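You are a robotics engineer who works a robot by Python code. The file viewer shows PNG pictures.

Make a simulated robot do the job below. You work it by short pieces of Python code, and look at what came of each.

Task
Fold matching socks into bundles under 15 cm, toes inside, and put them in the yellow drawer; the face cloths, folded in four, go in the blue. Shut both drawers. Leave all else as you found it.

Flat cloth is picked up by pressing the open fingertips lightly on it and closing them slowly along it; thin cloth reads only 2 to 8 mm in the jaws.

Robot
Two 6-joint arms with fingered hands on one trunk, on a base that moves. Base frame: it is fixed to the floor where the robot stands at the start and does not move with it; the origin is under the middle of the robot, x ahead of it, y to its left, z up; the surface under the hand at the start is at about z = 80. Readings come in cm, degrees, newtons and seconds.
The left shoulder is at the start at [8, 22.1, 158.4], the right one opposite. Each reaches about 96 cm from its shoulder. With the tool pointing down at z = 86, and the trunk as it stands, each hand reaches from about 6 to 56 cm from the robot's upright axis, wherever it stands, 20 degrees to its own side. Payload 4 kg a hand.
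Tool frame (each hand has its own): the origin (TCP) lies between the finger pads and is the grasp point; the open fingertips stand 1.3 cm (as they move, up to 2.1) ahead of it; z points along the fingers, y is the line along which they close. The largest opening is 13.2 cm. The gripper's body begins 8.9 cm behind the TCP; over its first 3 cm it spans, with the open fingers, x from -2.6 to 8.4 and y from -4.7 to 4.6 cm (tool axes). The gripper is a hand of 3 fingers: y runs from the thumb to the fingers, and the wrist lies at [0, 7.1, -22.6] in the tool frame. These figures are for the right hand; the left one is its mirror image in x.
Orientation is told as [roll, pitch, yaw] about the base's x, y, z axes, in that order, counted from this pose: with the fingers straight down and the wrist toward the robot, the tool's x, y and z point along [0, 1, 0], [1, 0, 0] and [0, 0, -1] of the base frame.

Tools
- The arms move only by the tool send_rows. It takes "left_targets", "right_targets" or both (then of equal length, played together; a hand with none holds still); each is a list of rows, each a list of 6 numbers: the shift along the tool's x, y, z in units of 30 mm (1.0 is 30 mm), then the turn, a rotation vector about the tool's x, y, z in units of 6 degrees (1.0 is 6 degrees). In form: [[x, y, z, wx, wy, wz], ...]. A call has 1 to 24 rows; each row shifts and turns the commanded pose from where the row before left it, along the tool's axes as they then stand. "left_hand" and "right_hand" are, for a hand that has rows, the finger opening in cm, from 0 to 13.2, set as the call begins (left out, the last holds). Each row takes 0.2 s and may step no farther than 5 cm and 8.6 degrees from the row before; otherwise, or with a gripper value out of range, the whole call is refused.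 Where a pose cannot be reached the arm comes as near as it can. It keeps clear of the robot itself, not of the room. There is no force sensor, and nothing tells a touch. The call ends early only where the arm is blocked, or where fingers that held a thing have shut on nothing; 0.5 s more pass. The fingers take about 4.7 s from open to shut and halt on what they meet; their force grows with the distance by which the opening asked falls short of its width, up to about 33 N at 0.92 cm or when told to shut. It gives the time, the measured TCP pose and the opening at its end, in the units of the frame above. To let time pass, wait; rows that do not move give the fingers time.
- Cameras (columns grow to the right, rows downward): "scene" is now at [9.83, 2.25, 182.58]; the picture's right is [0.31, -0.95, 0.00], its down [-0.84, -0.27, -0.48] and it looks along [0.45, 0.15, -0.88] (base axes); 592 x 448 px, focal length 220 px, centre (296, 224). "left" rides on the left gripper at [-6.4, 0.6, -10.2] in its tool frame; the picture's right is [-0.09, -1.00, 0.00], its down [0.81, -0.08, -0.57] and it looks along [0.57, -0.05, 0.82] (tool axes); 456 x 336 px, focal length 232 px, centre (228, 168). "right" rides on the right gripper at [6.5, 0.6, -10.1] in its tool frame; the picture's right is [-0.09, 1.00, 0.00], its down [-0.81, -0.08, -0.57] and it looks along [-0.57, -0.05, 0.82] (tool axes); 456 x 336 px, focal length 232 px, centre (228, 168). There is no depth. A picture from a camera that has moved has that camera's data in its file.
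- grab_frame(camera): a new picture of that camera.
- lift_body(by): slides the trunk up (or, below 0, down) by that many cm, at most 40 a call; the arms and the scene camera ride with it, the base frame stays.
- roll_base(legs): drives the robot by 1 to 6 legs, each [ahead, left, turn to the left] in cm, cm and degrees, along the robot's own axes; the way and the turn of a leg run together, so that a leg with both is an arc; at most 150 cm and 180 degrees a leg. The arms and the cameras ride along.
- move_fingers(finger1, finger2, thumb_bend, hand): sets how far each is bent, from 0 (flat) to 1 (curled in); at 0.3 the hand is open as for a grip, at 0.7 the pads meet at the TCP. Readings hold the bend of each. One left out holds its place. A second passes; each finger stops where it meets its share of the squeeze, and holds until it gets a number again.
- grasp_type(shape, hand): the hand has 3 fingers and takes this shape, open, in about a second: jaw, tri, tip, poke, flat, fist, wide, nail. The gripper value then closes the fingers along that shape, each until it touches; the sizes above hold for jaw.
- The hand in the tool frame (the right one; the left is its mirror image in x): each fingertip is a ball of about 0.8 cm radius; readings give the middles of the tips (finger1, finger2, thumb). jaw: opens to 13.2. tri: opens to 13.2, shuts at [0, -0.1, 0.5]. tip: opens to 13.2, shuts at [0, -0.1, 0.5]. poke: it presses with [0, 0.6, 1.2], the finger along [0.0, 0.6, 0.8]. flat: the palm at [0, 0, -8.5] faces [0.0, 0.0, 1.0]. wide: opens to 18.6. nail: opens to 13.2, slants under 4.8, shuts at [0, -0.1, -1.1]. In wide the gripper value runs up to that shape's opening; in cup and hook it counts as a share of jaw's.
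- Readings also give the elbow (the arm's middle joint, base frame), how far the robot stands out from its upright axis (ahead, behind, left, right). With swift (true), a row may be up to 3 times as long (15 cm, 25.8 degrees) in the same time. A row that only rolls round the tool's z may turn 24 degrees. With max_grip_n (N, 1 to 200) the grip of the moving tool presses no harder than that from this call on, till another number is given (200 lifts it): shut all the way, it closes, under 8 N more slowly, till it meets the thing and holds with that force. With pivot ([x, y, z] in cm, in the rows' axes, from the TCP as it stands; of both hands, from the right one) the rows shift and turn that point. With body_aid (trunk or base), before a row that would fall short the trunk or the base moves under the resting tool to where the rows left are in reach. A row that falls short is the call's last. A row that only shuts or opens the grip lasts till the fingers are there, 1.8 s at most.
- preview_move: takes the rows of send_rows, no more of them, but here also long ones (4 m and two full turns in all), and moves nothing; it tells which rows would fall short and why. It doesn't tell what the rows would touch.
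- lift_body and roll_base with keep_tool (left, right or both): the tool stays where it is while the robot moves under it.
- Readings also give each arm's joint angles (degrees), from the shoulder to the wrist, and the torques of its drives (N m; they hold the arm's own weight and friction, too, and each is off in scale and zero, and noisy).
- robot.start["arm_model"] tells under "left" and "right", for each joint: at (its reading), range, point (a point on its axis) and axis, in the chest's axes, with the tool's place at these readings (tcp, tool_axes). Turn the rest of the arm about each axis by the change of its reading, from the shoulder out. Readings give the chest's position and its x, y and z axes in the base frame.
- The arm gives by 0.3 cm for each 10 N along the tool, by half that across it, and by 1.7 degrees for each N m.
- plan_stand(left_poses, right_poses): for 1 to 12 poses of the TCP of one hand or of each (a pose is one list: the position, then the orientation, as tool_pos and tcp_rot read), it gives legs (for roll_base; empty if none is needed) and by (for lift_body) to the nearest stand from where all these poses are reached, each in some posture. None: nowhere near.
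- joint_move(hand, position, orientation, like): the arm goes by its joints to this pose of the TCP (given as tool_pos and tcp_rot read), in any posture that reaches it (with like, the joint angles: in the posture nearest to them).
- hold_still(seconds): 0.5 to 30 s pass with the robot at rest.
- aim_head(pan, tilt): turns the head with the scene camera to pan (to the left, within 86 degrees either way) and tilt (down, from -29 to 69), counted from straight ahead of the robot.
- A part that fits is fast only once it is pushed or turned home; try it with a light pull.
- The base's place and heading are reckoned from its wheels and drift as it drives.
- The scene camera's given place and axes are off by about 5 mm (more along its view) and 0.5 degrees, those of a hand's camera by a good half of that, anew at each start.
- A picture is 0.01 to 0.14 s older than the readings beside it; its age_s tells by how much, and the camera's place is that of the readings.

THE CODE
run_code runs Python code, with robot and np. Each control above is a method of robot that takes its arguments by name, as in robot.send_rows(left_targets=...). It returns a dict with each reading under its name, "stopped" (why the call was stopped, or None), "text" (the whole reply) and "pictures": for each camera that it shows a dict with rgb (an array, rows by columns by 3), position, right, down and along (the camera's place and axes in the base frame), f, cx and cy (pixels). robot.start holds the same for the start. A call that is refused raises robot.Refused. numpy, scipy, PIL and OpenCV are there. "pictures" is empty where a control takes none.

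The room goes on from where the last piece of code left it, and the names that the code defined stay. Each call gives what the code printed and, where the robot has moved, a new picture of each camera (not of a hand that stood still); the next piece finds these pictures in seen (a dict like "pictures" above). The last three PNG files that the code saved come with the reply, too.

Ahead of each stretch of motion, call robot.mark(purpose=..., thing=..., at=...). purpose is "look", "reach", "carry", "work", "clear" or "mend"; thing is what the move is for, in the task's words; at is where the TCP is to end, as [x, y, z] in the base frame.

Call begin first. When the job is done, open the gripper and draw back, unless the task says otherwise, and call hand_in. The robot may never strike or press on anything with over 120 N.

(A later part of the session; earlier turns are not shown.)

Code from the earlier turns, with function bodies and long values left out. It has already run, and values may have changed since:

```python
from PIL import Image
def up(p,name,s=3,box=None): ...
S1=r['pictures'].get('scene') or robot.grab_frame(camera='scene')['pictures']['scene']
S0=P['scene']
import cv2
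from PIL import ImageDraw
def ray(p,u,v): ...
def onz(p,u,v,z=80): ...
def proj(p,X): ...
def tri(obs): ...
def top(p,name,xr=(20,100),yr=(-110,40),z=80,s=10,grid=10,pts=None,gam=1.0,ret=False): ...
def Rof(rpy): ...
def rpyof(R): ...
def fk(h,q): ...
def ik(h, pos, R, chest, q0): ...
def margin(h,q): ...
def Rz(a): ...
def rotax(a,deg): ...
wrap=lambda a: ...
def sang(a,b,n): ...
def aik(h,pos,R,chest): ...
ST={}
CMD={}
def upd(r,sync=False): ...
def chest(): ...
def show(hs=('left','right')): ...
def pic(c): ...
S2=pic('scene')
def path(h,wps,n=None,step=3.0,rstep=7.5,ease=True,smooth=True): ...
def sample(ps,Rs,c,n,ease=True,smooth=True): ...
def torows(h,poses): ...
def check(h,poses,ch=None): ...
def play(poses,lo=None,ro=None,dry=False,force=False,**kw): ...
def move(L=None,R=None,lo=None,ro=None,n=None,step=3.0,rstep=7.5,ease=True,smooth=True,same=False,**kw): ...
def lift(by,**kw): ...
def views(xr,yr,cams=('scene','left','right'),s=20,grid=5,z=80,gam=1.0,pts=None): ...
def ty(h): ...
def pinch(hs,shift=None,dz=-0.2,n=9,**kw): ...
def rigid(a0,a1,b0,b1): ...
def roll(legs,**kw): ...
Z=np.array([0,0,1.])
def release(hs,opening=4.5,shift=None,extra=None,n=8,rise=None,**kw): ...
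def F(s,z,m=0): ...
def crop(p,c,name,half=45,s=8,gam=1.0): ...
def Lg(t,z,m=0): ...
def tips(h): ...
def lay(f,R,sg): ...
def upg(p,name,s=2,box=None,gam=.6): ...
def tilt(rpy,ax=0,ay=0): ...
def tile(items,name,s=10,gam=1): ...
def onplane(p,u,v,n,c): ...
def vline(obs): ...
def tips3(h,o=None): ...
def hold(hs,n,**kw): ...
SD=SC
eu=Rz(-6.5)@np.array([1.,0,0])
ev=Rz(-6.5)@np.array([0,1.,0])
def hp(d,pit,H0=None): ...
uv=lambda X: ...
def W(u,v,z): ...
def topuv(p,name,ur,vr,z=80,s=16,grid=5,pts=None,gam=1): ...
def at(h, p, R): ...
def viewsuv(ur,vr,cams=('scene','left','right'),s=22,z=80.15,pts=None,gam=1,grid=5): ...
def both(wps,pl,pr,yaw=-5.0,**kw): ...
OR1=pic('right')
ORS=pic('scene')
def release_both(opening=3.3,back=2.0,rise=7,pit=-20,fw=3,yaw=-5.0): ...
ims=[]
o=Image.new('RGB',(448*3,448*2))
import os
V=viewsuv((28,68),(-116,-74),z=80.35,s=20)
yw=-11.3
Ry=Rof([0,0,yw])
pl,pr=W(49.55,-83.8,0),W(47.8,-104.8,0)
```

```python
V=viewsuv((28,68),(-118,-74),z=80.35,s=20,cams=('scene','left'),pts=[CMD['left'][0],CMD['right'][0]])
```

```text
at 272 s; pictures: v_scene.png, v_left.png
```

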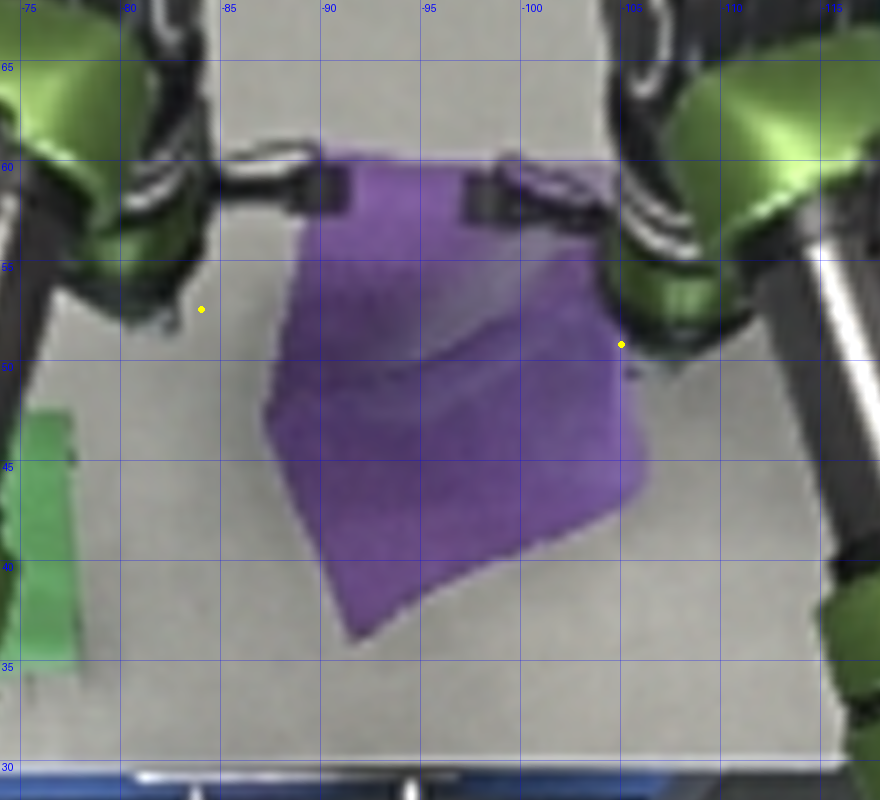

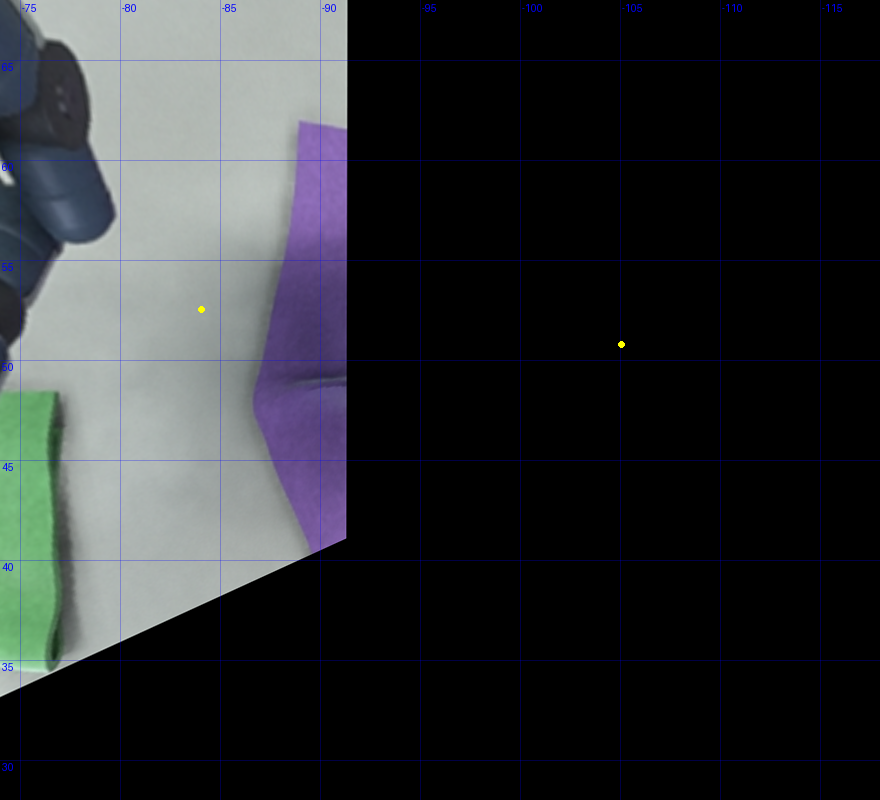

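```python
robot.mark(purpose="mend", thing="purple face cloth", at=W(49,-89.6,81.4).round(1).tolist())
yw=-7.5;Ry=Rof([0,0,yw])
move(L=[(W(50,-87.5,89),Rof([0,-9,-9])),(W(49,-89.3,85),Rof([0,-2,yw]))],R=[(W(49.6,-108,90),Rof([0,-11,-9.5])),(W(48.4,-110.2,84),Rof([0,-2,yw]))],lo=4.7,n=10)
show()
V=viewsuv((28,68),(-118,-78),z=80.35,s=20,pts=tips3('left'))
```

```text
left: n=10 slack 4.8 margin 3 jump 5 elbowz 120 q6 [-112,-106] q7 [13,20] end [ -22.   17.    0.   54.   13. -106.   20.]
  right: n=10 slack 6.2 margin 2 jump 4 elbowz 120 q6 [-113,-109] q7 [10,24] end [  -9.   11.    0.   60.    7. -109.   10.]
left [38.42, -94.47, 85.04] [0.1, -2.1, -7.3] cmd [ 38.58 -94.27  85.  ] open 4.75 q [-22.2, 15.7, 0.0, 55.8, 13.3, -106.9, 21.0] tq [2.2, 16.39, 1.29, 6.08, 0.2, -0.29, -0.13] tips [[-1.14, 3.16, 0.57], [1.16, 3.23, 0.53], [0.01, -3.36, 0.43]]
right [35.51, -115.18, 83.93] [0.2, -2.0, -7.5] cmd [  35.61 -114.97   84.  ] open 0.65 q [-8.5, 10.1, 0.0, 61.5, 6.5, -108.9, 9.7] tq [1.04, 11.35, 0.32, 7.11, -0.17, -0.54, -0.18] tips [[1.16, 0.77, 0.34], [-1.23, 0.79, 0.41], [-0.02, -0.98, 0.25]]
t 274.5 base [-6.0, -94.94, -6.3] chest [-5.21, -94.93, 157.51]
at 275 s; pictures: scene, right, left, v_scene.png, v_left.png, v_right.png
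```

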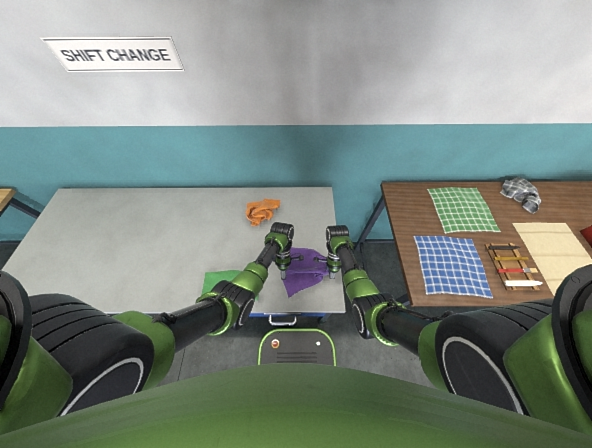

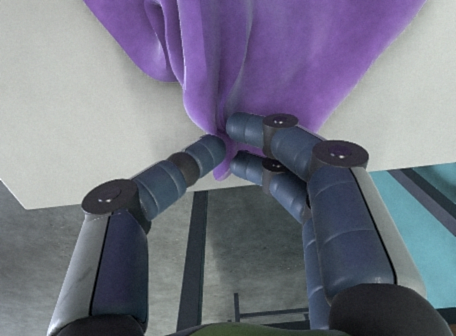

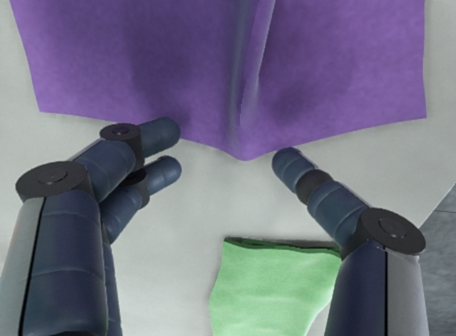

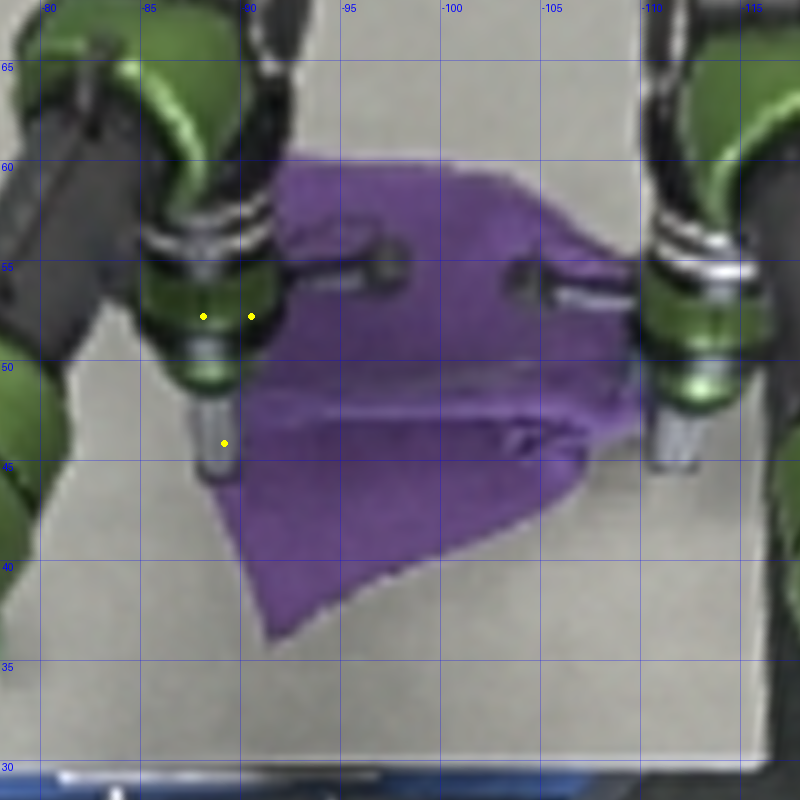

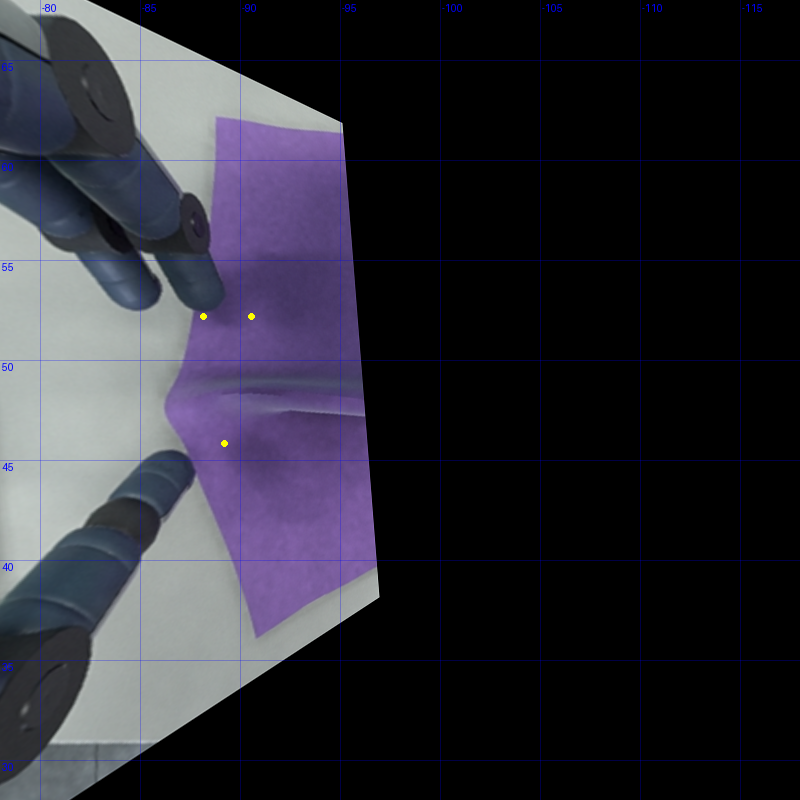

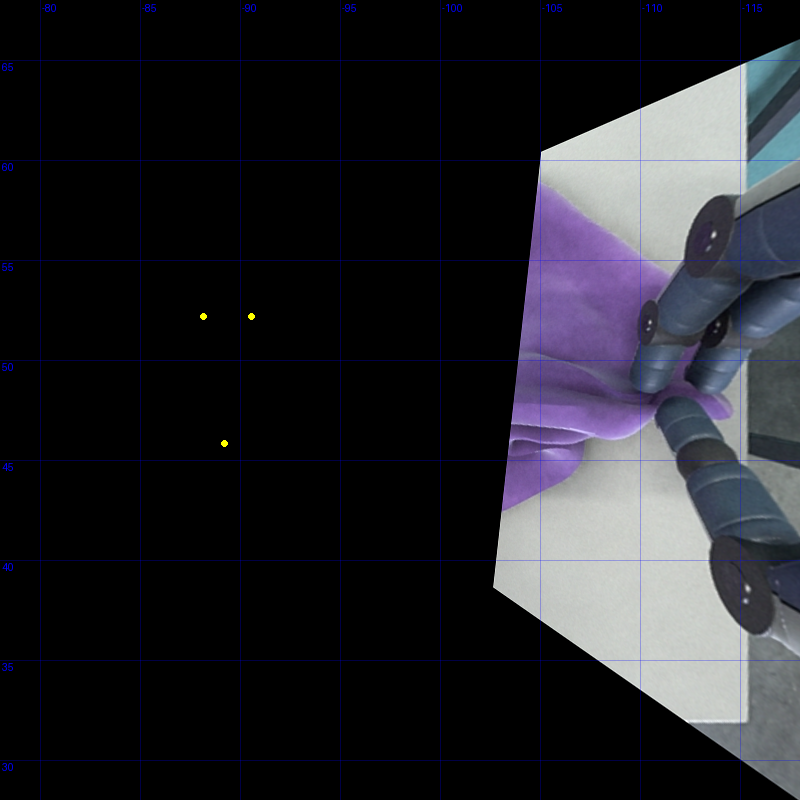

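```python
move(L=[(W(48.8,-90.1,81.55),Ry)],n=4)
pinch(['left'],dz=-0.3,n=9)
show(['left'])
```

```text
left: n=4 slack 1.5 margin 10 jump 6 elbowz 123 q6 [-105,-97] q7 [18,20] end [-22.  24.   0.  35.  13. -97.  18.]
  left: n=9 slack 1.2 margin 19 jump 1 elbowz 125 q6 [-96,-96] q7 [18,18] end [-22.  25.   0.  33.  13. -96.  18.]
left [38.48, -95.38, 81.68] [0.1, -0.2, -7.3] cmd [ 38.29 -95.05  81.25] open 0.1 q [-22.8, 23.5, 0.0, 36.8, 13.8, -97.6, 19.0] tq [1.3, 10.47, 1.41, 2.83, 0.03, 0.01, -0.06] tips [[-1.16, 0.76, 0.59], [1.25, 0.78, 0.58], [-0.04, -1.37, 0.52]]
t 278.5 base [-6.0, -94.94, -6.3] chest [-5.25, -94.95, 157.51]
at 279 s; pictures: scene, left
```

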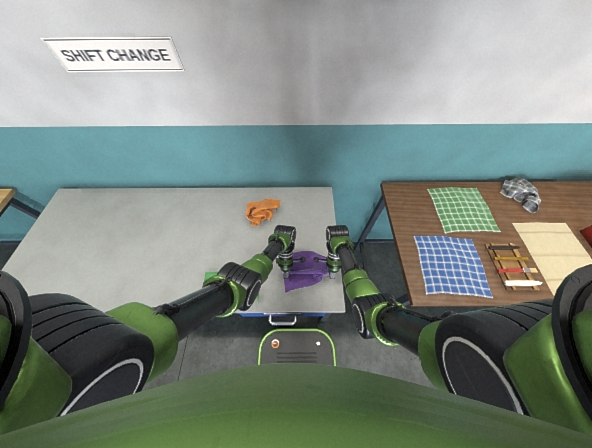

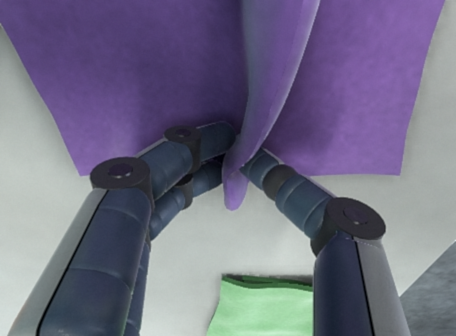

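```python
robot.mark(purpose="work", thing="purple face cloth", at=W(38,-85,82.3).round(1).tolist())
yw=-6.5
def lr(u,vc,z,pit,sp): return (W(u,vc+sp/2,z),Rof([0,pit,yw])),(W(u,vc-sp/2,z),Rof([0,pit,yw]))
wp=[lr(48.8,-99.8,85.5,-4,20.2),lr(49.8,-98,90.5,-13,20.3),lr(51.8,-95.5,95.5,-23,20.4)]
move(L=[w[0] for w in wp],R=[w[1] for w in wp],same=True,step=1.6)
show()
crop(pic('scene'),W(52,-95,88),'a.png',half=35,s=9)
```

```text
left: n=11 slack 2.3 margin 4 jump 9 elbowz 120 q6 [-111,-99] q7 [19,23] end [ -19.    0.    0.   94.    6. -111.   20.]
  right: n=11 slack 6.5 margin 3 jump 5 elbowz 120 q6 [-112,-109] q7 [10,19] end [ -17.   -0.    0.   95.    5. -111.   19.]
left [41.77, -90.78, 95.59] [0.4, -23.0, -6.9] cmd [ 41.81 -90.62  95.5 ] open 0.35 q [-19.9, 0.2, 0.0, 94.8, 5.5, -110.9, 20.7] tq [1.44, 10.2, 1.59, 7.4, -0.18, -0.11, 0.02] tips [[-1.18, 0.24, 0.36], [1.2, 0.4, 0.49], [0.07, -1.03, 0.17]]
right [39.46, -111.09, 95.43] [0.2, -22.9, -6.6] cmd [  39.5  -110.88   95.5 ] open 0.65 q [-16.7, -0.9, 0.0, 95.7, 5.4, -111.0, 18.1] tq [0.87, 8.5, 0.29, 8.46, -0.27, -0.06, -0.17] tips [[1.27, 0.82, 0.51], [-1.23, 0.79, 0.41], [-0.07, -0.84, 0.15]]
t 282.0 base [-6.0, -94.94, -6.3] chest [-5.26, -94.89, 157.51]
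at 283 s; pictures: scene, right, left, a.png
```

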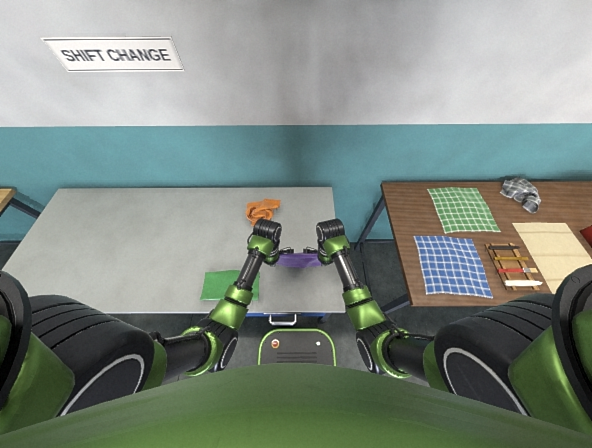

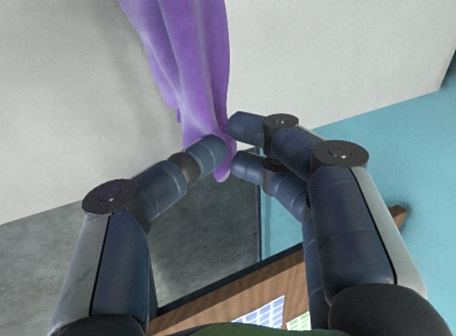

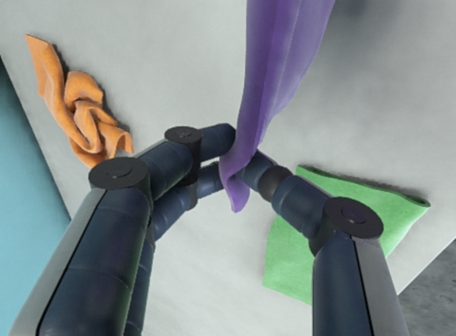

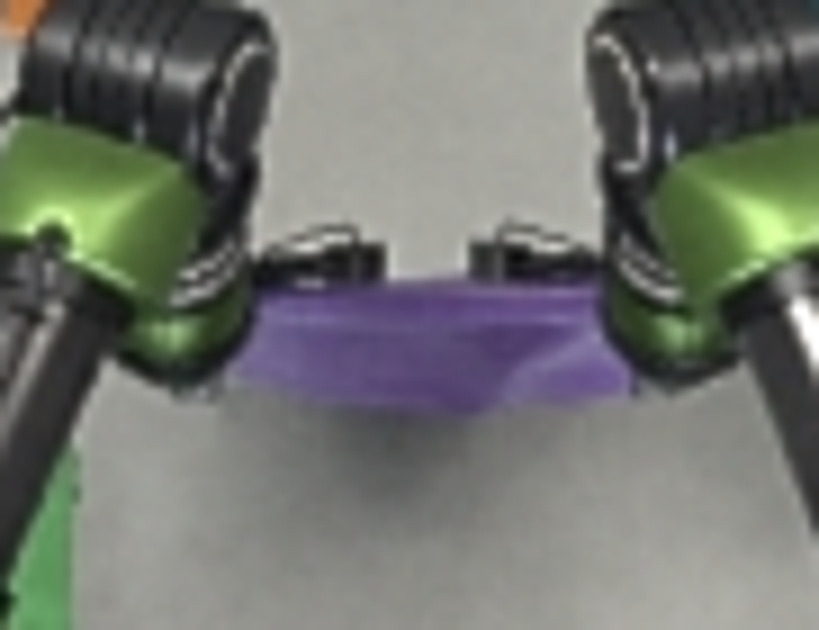

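```python
RC=pic('right');upg(RC,'a.png',5,(100,0,280,190),gam=.8)
def vplane(p,name,u0,vr,zr,s=24):
    vs=vr[1]-(np.arange(int((vr[1]-vr[0])*s))+.5)/s;zs=zr[1]-(np.arange(int((zr[1]-zr[0])*s))+.5)/s
    Zz,Vv=np.meshgrid(zs,vs,indexing='ij');X=eu*u0+ev*Vv[...,None]+Z*Zz[...,None]
    q=proj(p,X).astype(np.float32)
    im=Image.fromarray(cv2.remap(np.asarray(p['rgb']).astype(np.uint8),q[...,0]-.5,q[...,1]-.5,cv2.INTER_CUBIC));d=ImageDraw.Draw(im,'RGBA')
    for z in range(int(zr[0]//5*5+5),int(zr[1]),5): d.line([(0,(zr[1]-z)*s),(im.width,(zr[1]-z)*s)],fill=(0,0,255,70));d.text((2,(zr[1]-z)*s),str(z),fill=(0,0,255,255))
    for v in range(int(vr[0]//5*5+5),int(vr[1]),5): d.line([((vr[1]-v)*s,0),((vr[1]-v)*s,im.height)],fill=(0,0,255,70));d.text(((vr[1]-v)*s+2,2),str(v),fill=(0,0,255,255))
    im.save(name)
vplane(pic('scene'),'b.png',51,(-114,-77),(76,100))
```

```text
at 283 s; pictures: a.png, b.png
```

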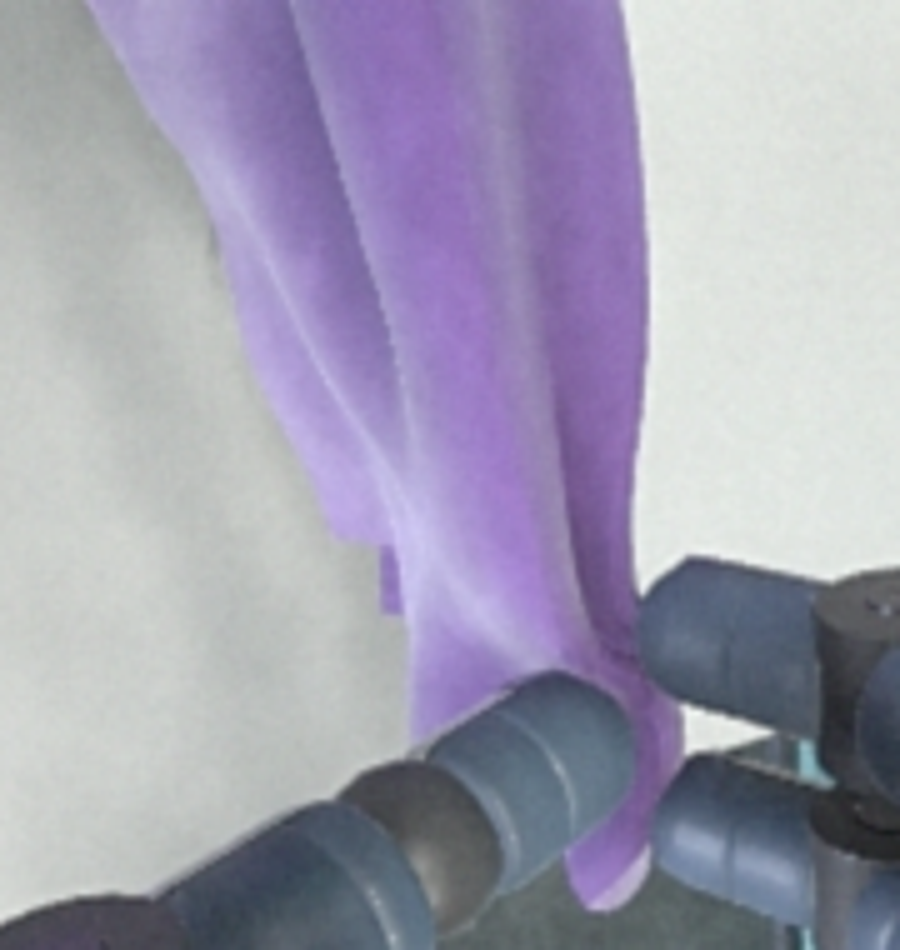

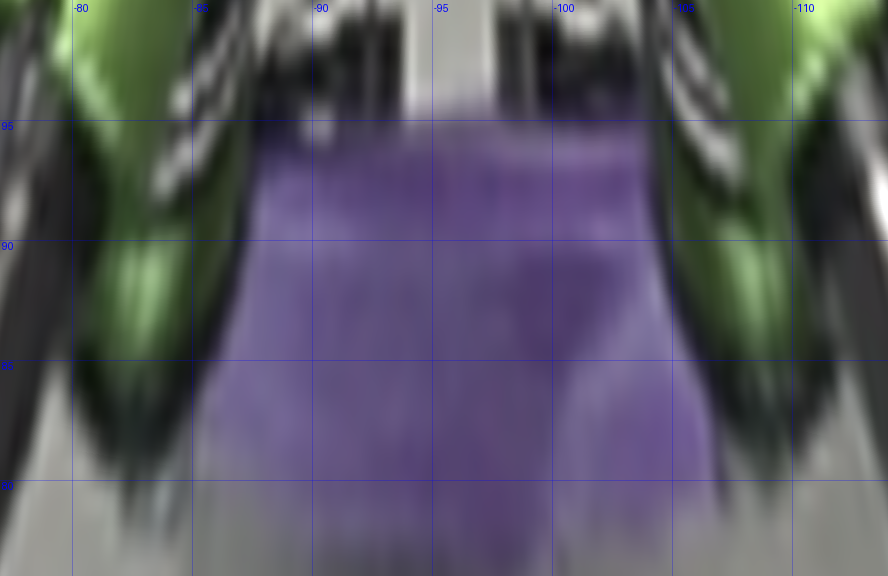

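```python
wp=[lr(50.2,-95.3,93.0,-23,20.7),lr(46,-95,89.8,-24,20.8),lr(42,-95,86.2,-25,20.8),lr(39,-95,83.3,-27,20.8),lr(38,-95,82.3,-28,20.8)]
move(L=[w[0] for w in wp],R=[w[1] for w in wp],same=True,step=1.4)
show()
V=viewsuv((28,62),(-115,-75),z=80.7)
```

```text
left: n=15 slack 14.9 margin 6 jump 3 elbowz 120 q6 [-109,-81] q7 [20,28] end [-30. -17.   0.  87.   6. -81.  28.]
  right: n=15 slack 15.0 margin 5 jump 3 elbowz 120 q6 [-110,-81] q7 [19,28] end [-30. -17.   0.  88.   6. -81.  28.]
left [28.03, -88.48, 82.37] [0.1, -28.0, -6.6] cmd [ 28.18 -88.36  82.3 ] open 0.35 q [-30.9, -17.1, 0.0, 87.7, 6.0, -81.1, 29.1] tq [2.71, 2.04, 1.56, 5.74, -0.26, 0.0, -0.01] tips [[-1.18, 0.24, 0.36], [1.2, 0.4, 0.49], [0.0, -0.98, 0.24]]
right [25.77, -109.2, 82.31] [0.0, -28.0, -6.3] cmd [  25.82 -109.02   82.3 ] open 0.65 q [-29.0, -17.7, 0.0, 88.0, 5.9, -80.9, 27.6] tq [0.36, 0.67, 0.51, 6.95, -0.42, -0.17, -0.08] tips [[1.25, 0.9, 0.47], [-1.23, 0.79, 0.41], [-0.07, -0.84, 0.15]]
t 286.6 base [-6.0, -94.94, -6.3] chest [-5.44, -94.86, 157.51]
at 287 s; pictures: scene, right, left, v_scene.png, v_left.png, v_right.png
```

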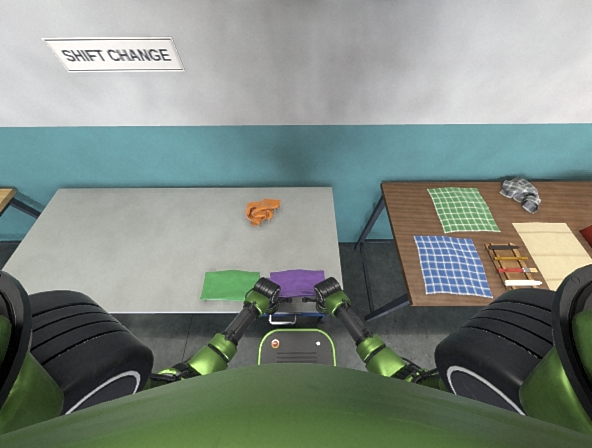

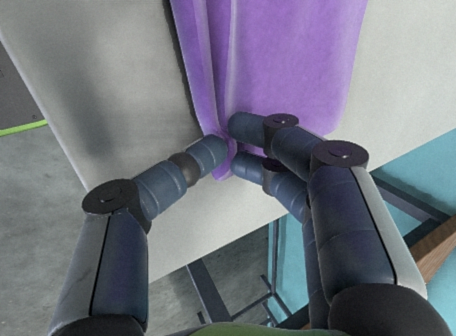

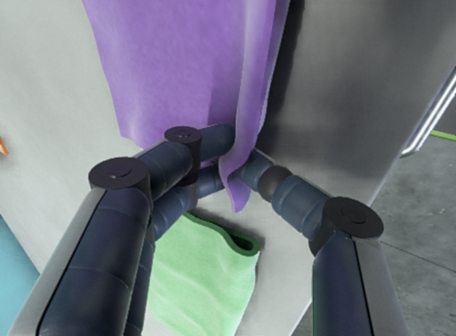

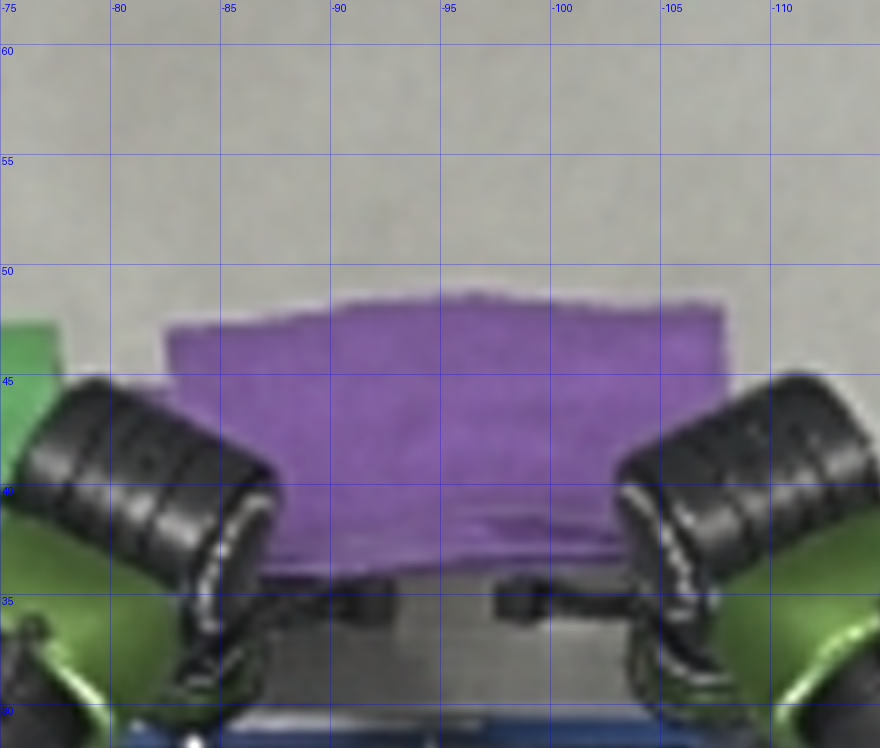

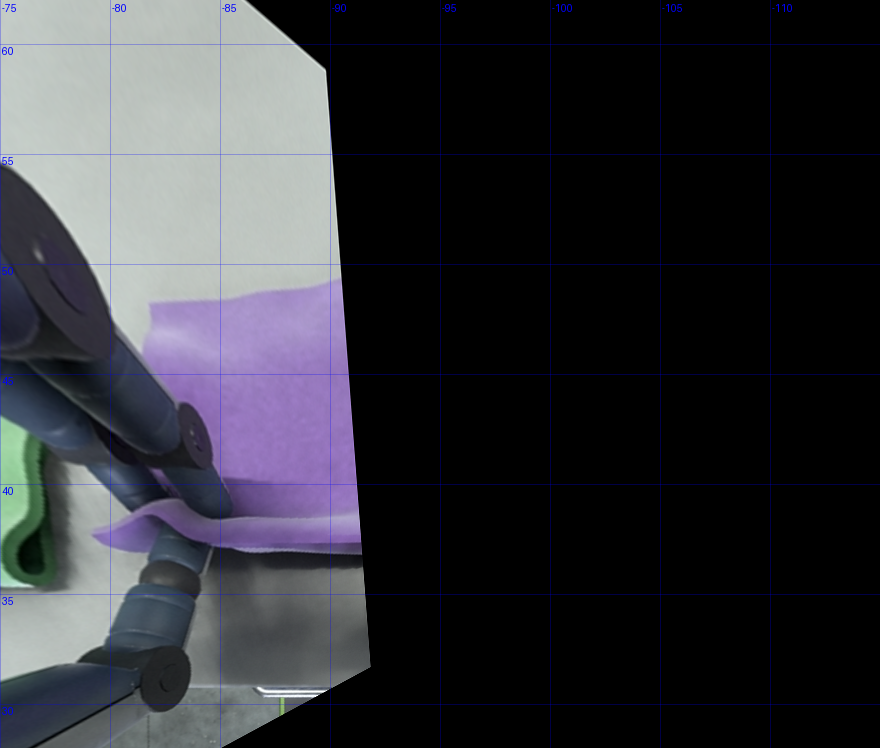

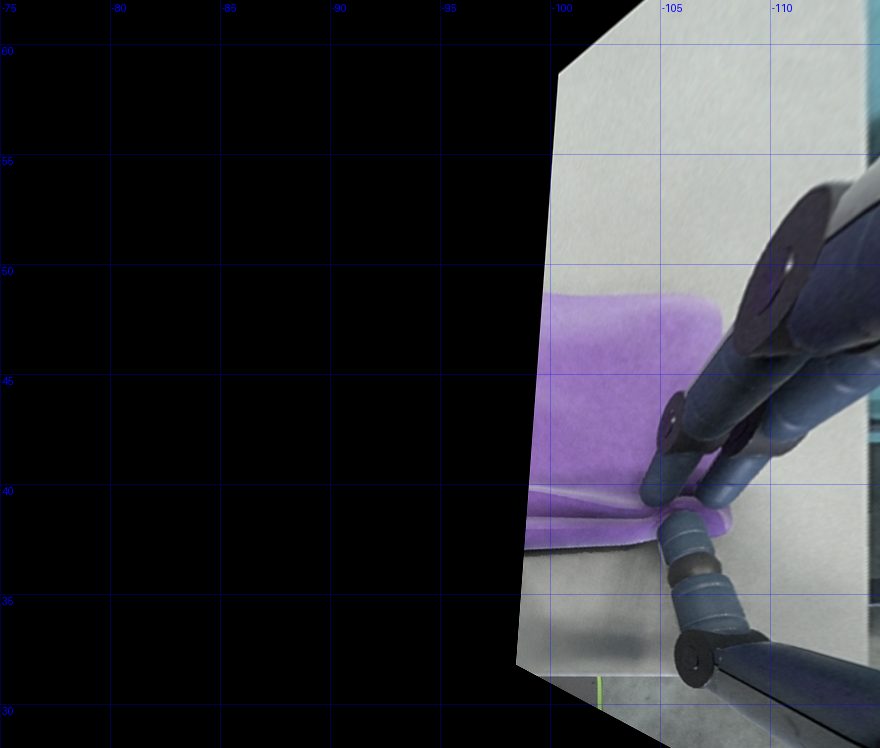

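```python
import inspect
show()
```

```text
left [28.03, -88.48, 82.37] [0.1, -28.0, -6.6] cmd [ 28.18 -88.36  82.3 ] open 0.35 q [-30.9, -17.1, 0.0, 87.7, 6.0, -81.1, 29.1] tq [2.71, 2.04, 1.56, 5.74, -0.26, 0.0, -0.01] tips [[-1.18, 0.24, 0.36], [1.2, 0.4, 0.49], [0.0, -0.98, 0.24]]
right [25.77, -109.2, 82.31] [0.0, -28.0, -6.3] cmd [  25.82 -109.02   82.3 ] open 0.65 q [-29.0, -17.7, 0.0, 88.0, 5.9, -80.9, 27.6] tq [0.36, 0.67, 0.51, 6.95, -0.42, -0.17, -0.08] tips [[1.25, 0.9, 0.47], [-1.23, 0.79, 0.41], [-0.07, -0.84, 0.15]]
t 286.6 base [-6.0, -94.94, -6.3] chest [-5.44, -94.86, 157.51]
at 287 s; pictures: none, as the robot has not moved
```

```python
V={c:pic(c) for c in ('scene','left','right')}
from PIL import Image
for c in V:
    im=Image.fromarray(np.asarray(V[c]['rgb']).astype(np.uint8));k=2 if c=='scene' else 3
    im.resize((im.width*k,im.height*k),Image.BICUBIC).save(f'f_{c}.png')
```

```text
at 287 s; pictures: f_scene.png, f_left.png, f_right.png
```

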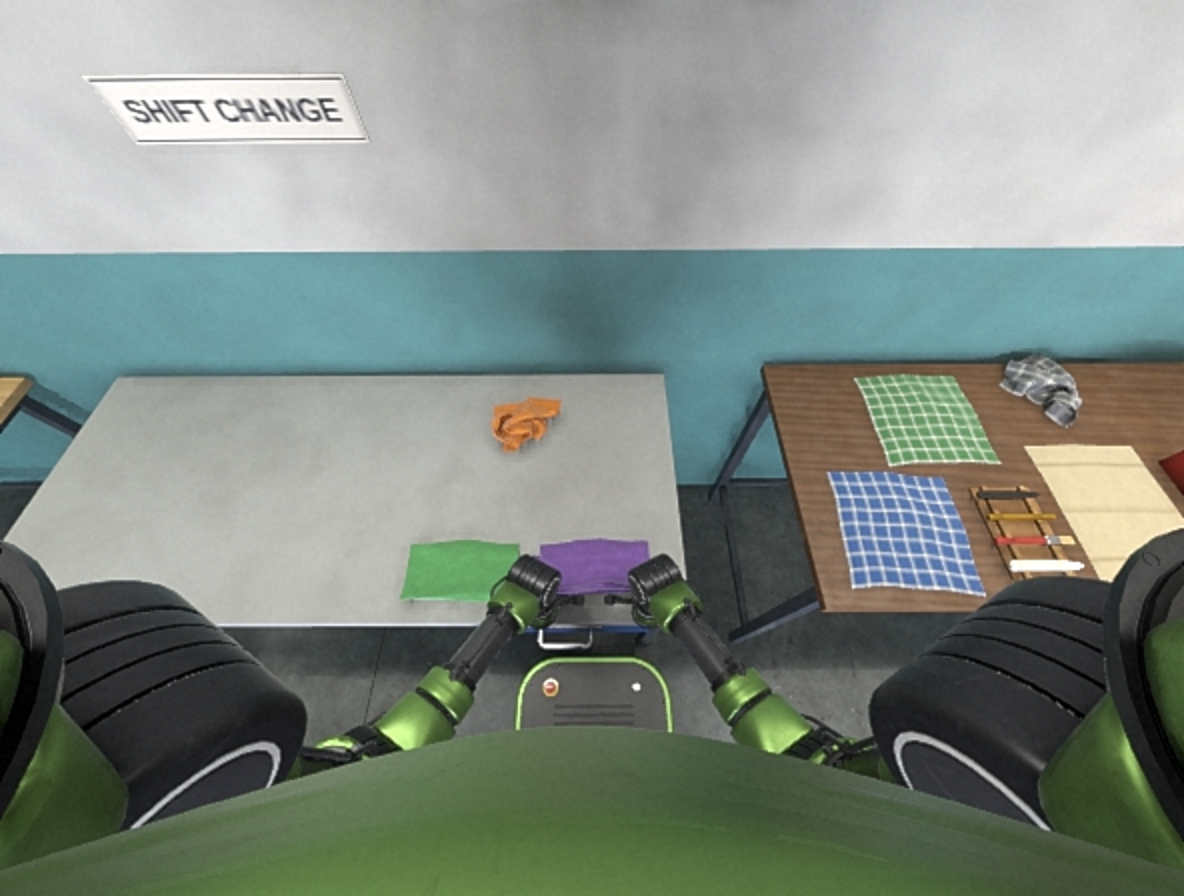

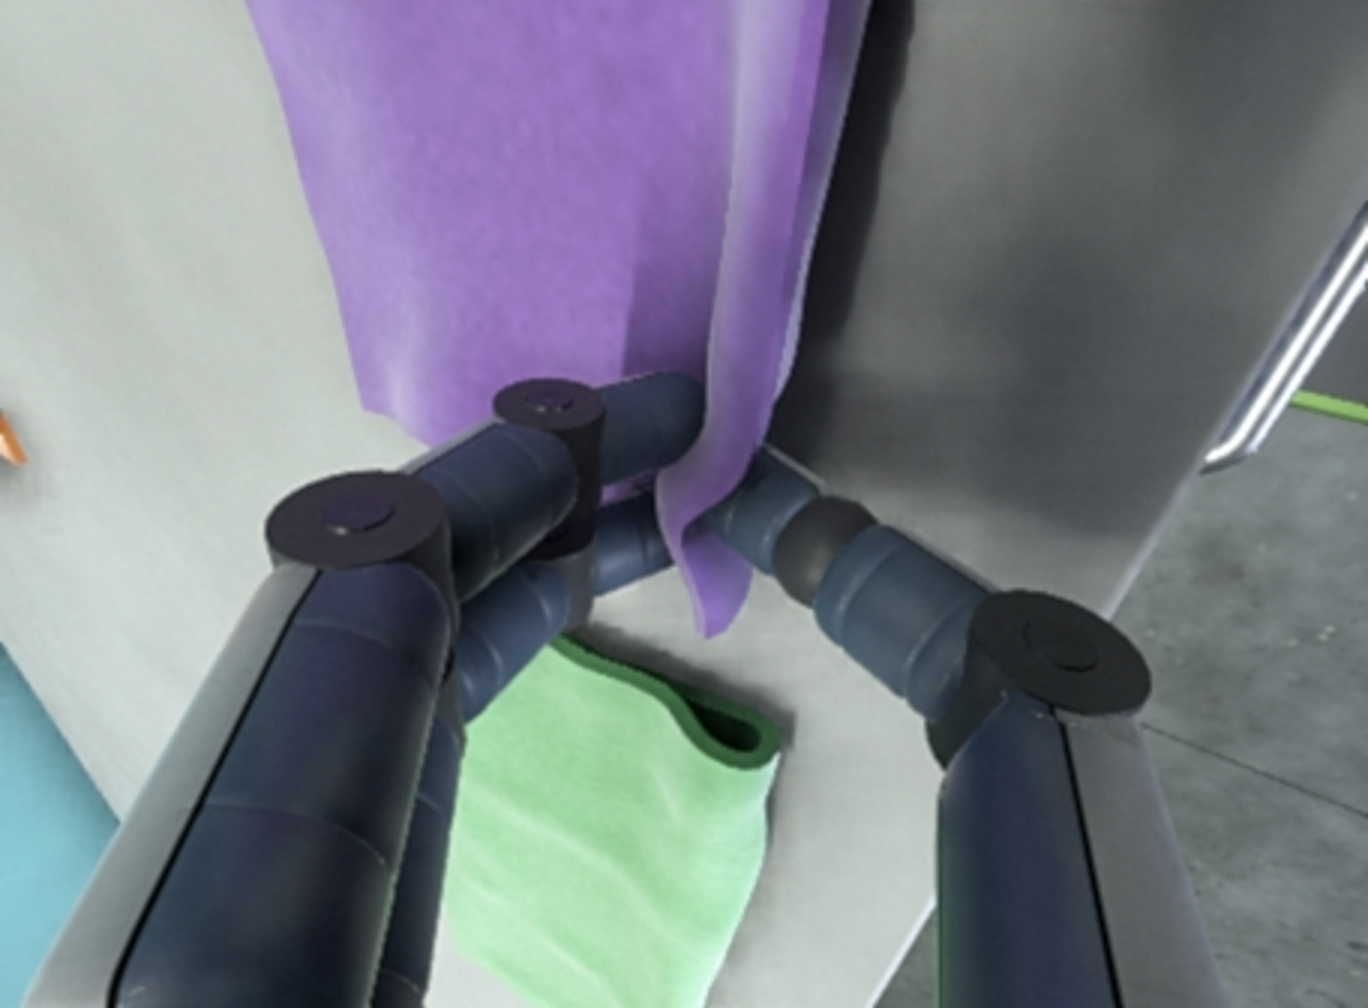

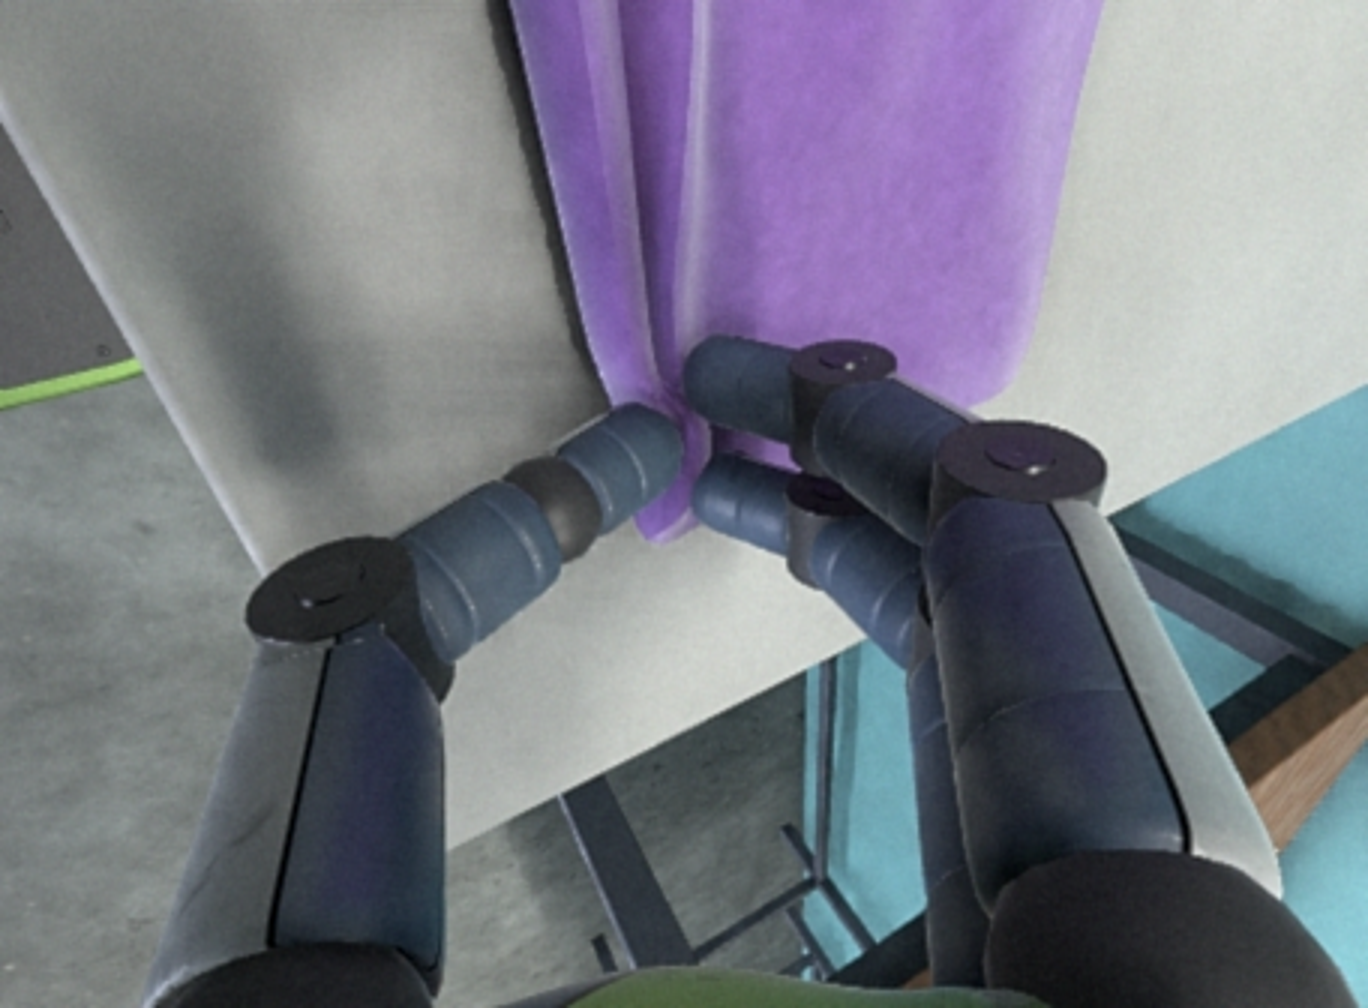

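```python
V=viewsuv((30,56),(-114,-48),s=18,z=80.8)
```

```text
at 287 s; pictures: v_scene.png, v_left.png, v_right.png
```

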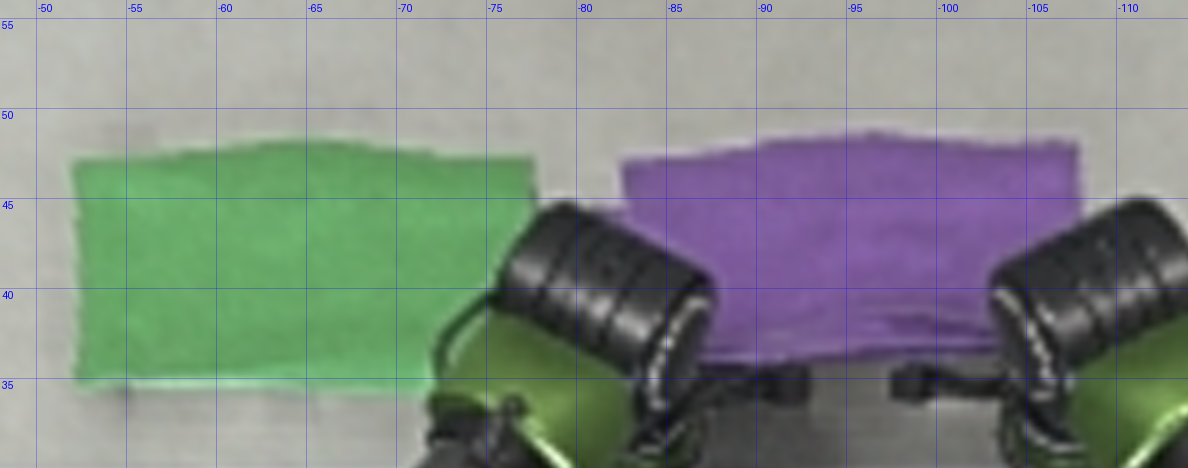

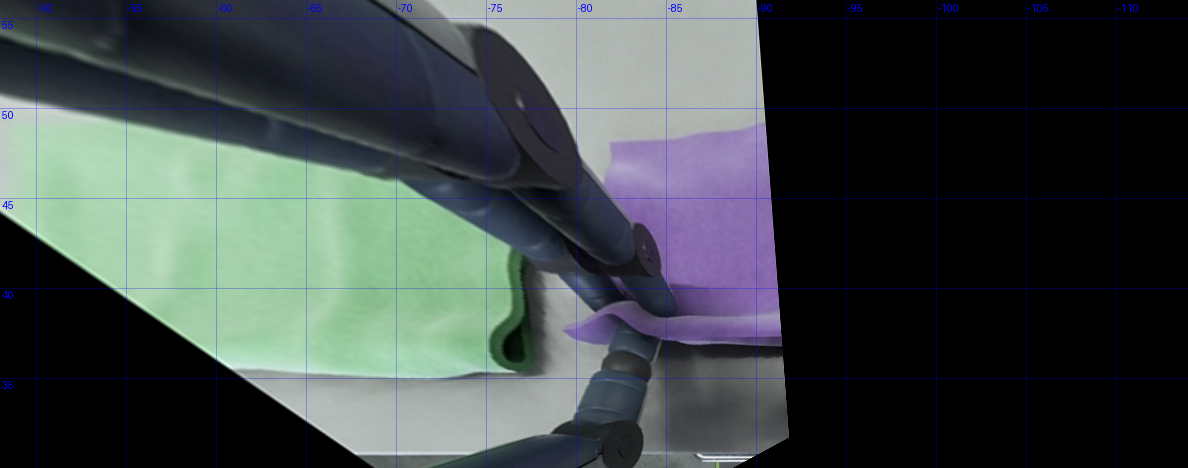

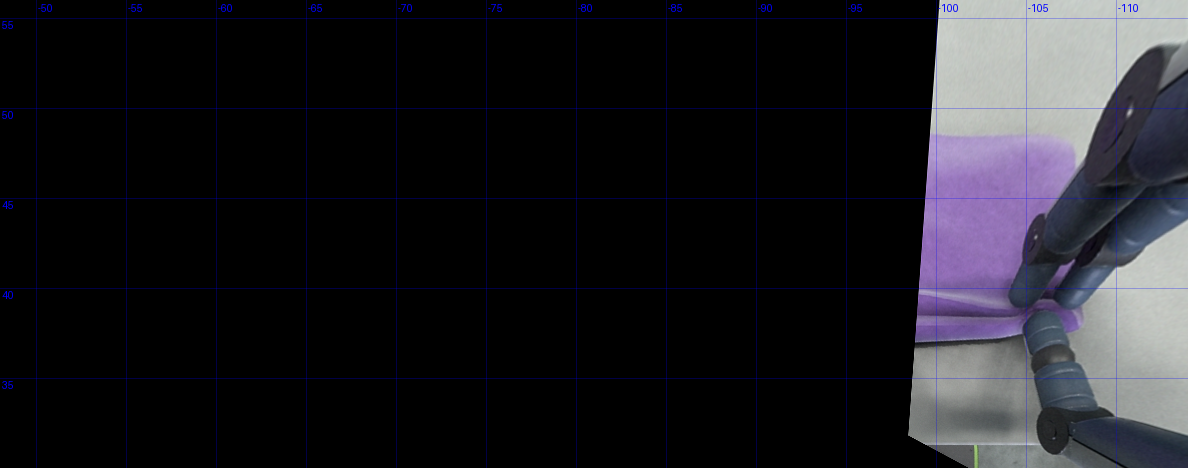

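```python
def avgpic(c,n=6):
    ps=[pic(c) for _ in range(n)];p=dict(ps[0]);p['rgb']=np.mean([np.asarray(q['rgb']).astype(float) for q in ps],0);return p
A={c:avgpic(c,6) for c in('scene','left','right')}
def enh(p,c,name,half,s,lo=None,hi=None,ch=None):
    u,v=proj(p,c);box=(int(u-half*1.3),int(v-half),int(u+half*1.3),int(v+half))
    a=np.asarray(p['rgb']).astype(float);H,Wd=a.shape[:2]
    a=a[max(box[1],0):min(box[3],H),max(box[0],0):min(box[2],Wd)]
    lo=np.percentile(a,8) if lo is None else lo;hi=np.percentile(a,97) if hi is None else hi
    a=np.clip((a-lo)/(hi-lo),0,1)*255
    im=Image.fromarray(a.astype(np.uint8));im.resize((im.width*s,im.height*s),Image.BICUBIC).save(name)
enh(A['scene'],W(44,-95,80.8),'e1.png',30,16)
enh(A['left'],W(45,-85,80.8),'e2.png',80,6,lo=80,hi=220)
enh(A['right'],W(45,-104,80.8),'e3.png',80,6,lo=80,hi=220)
```

```text
at 287 s; pictures: e1.png, e2.png, e3.png
```

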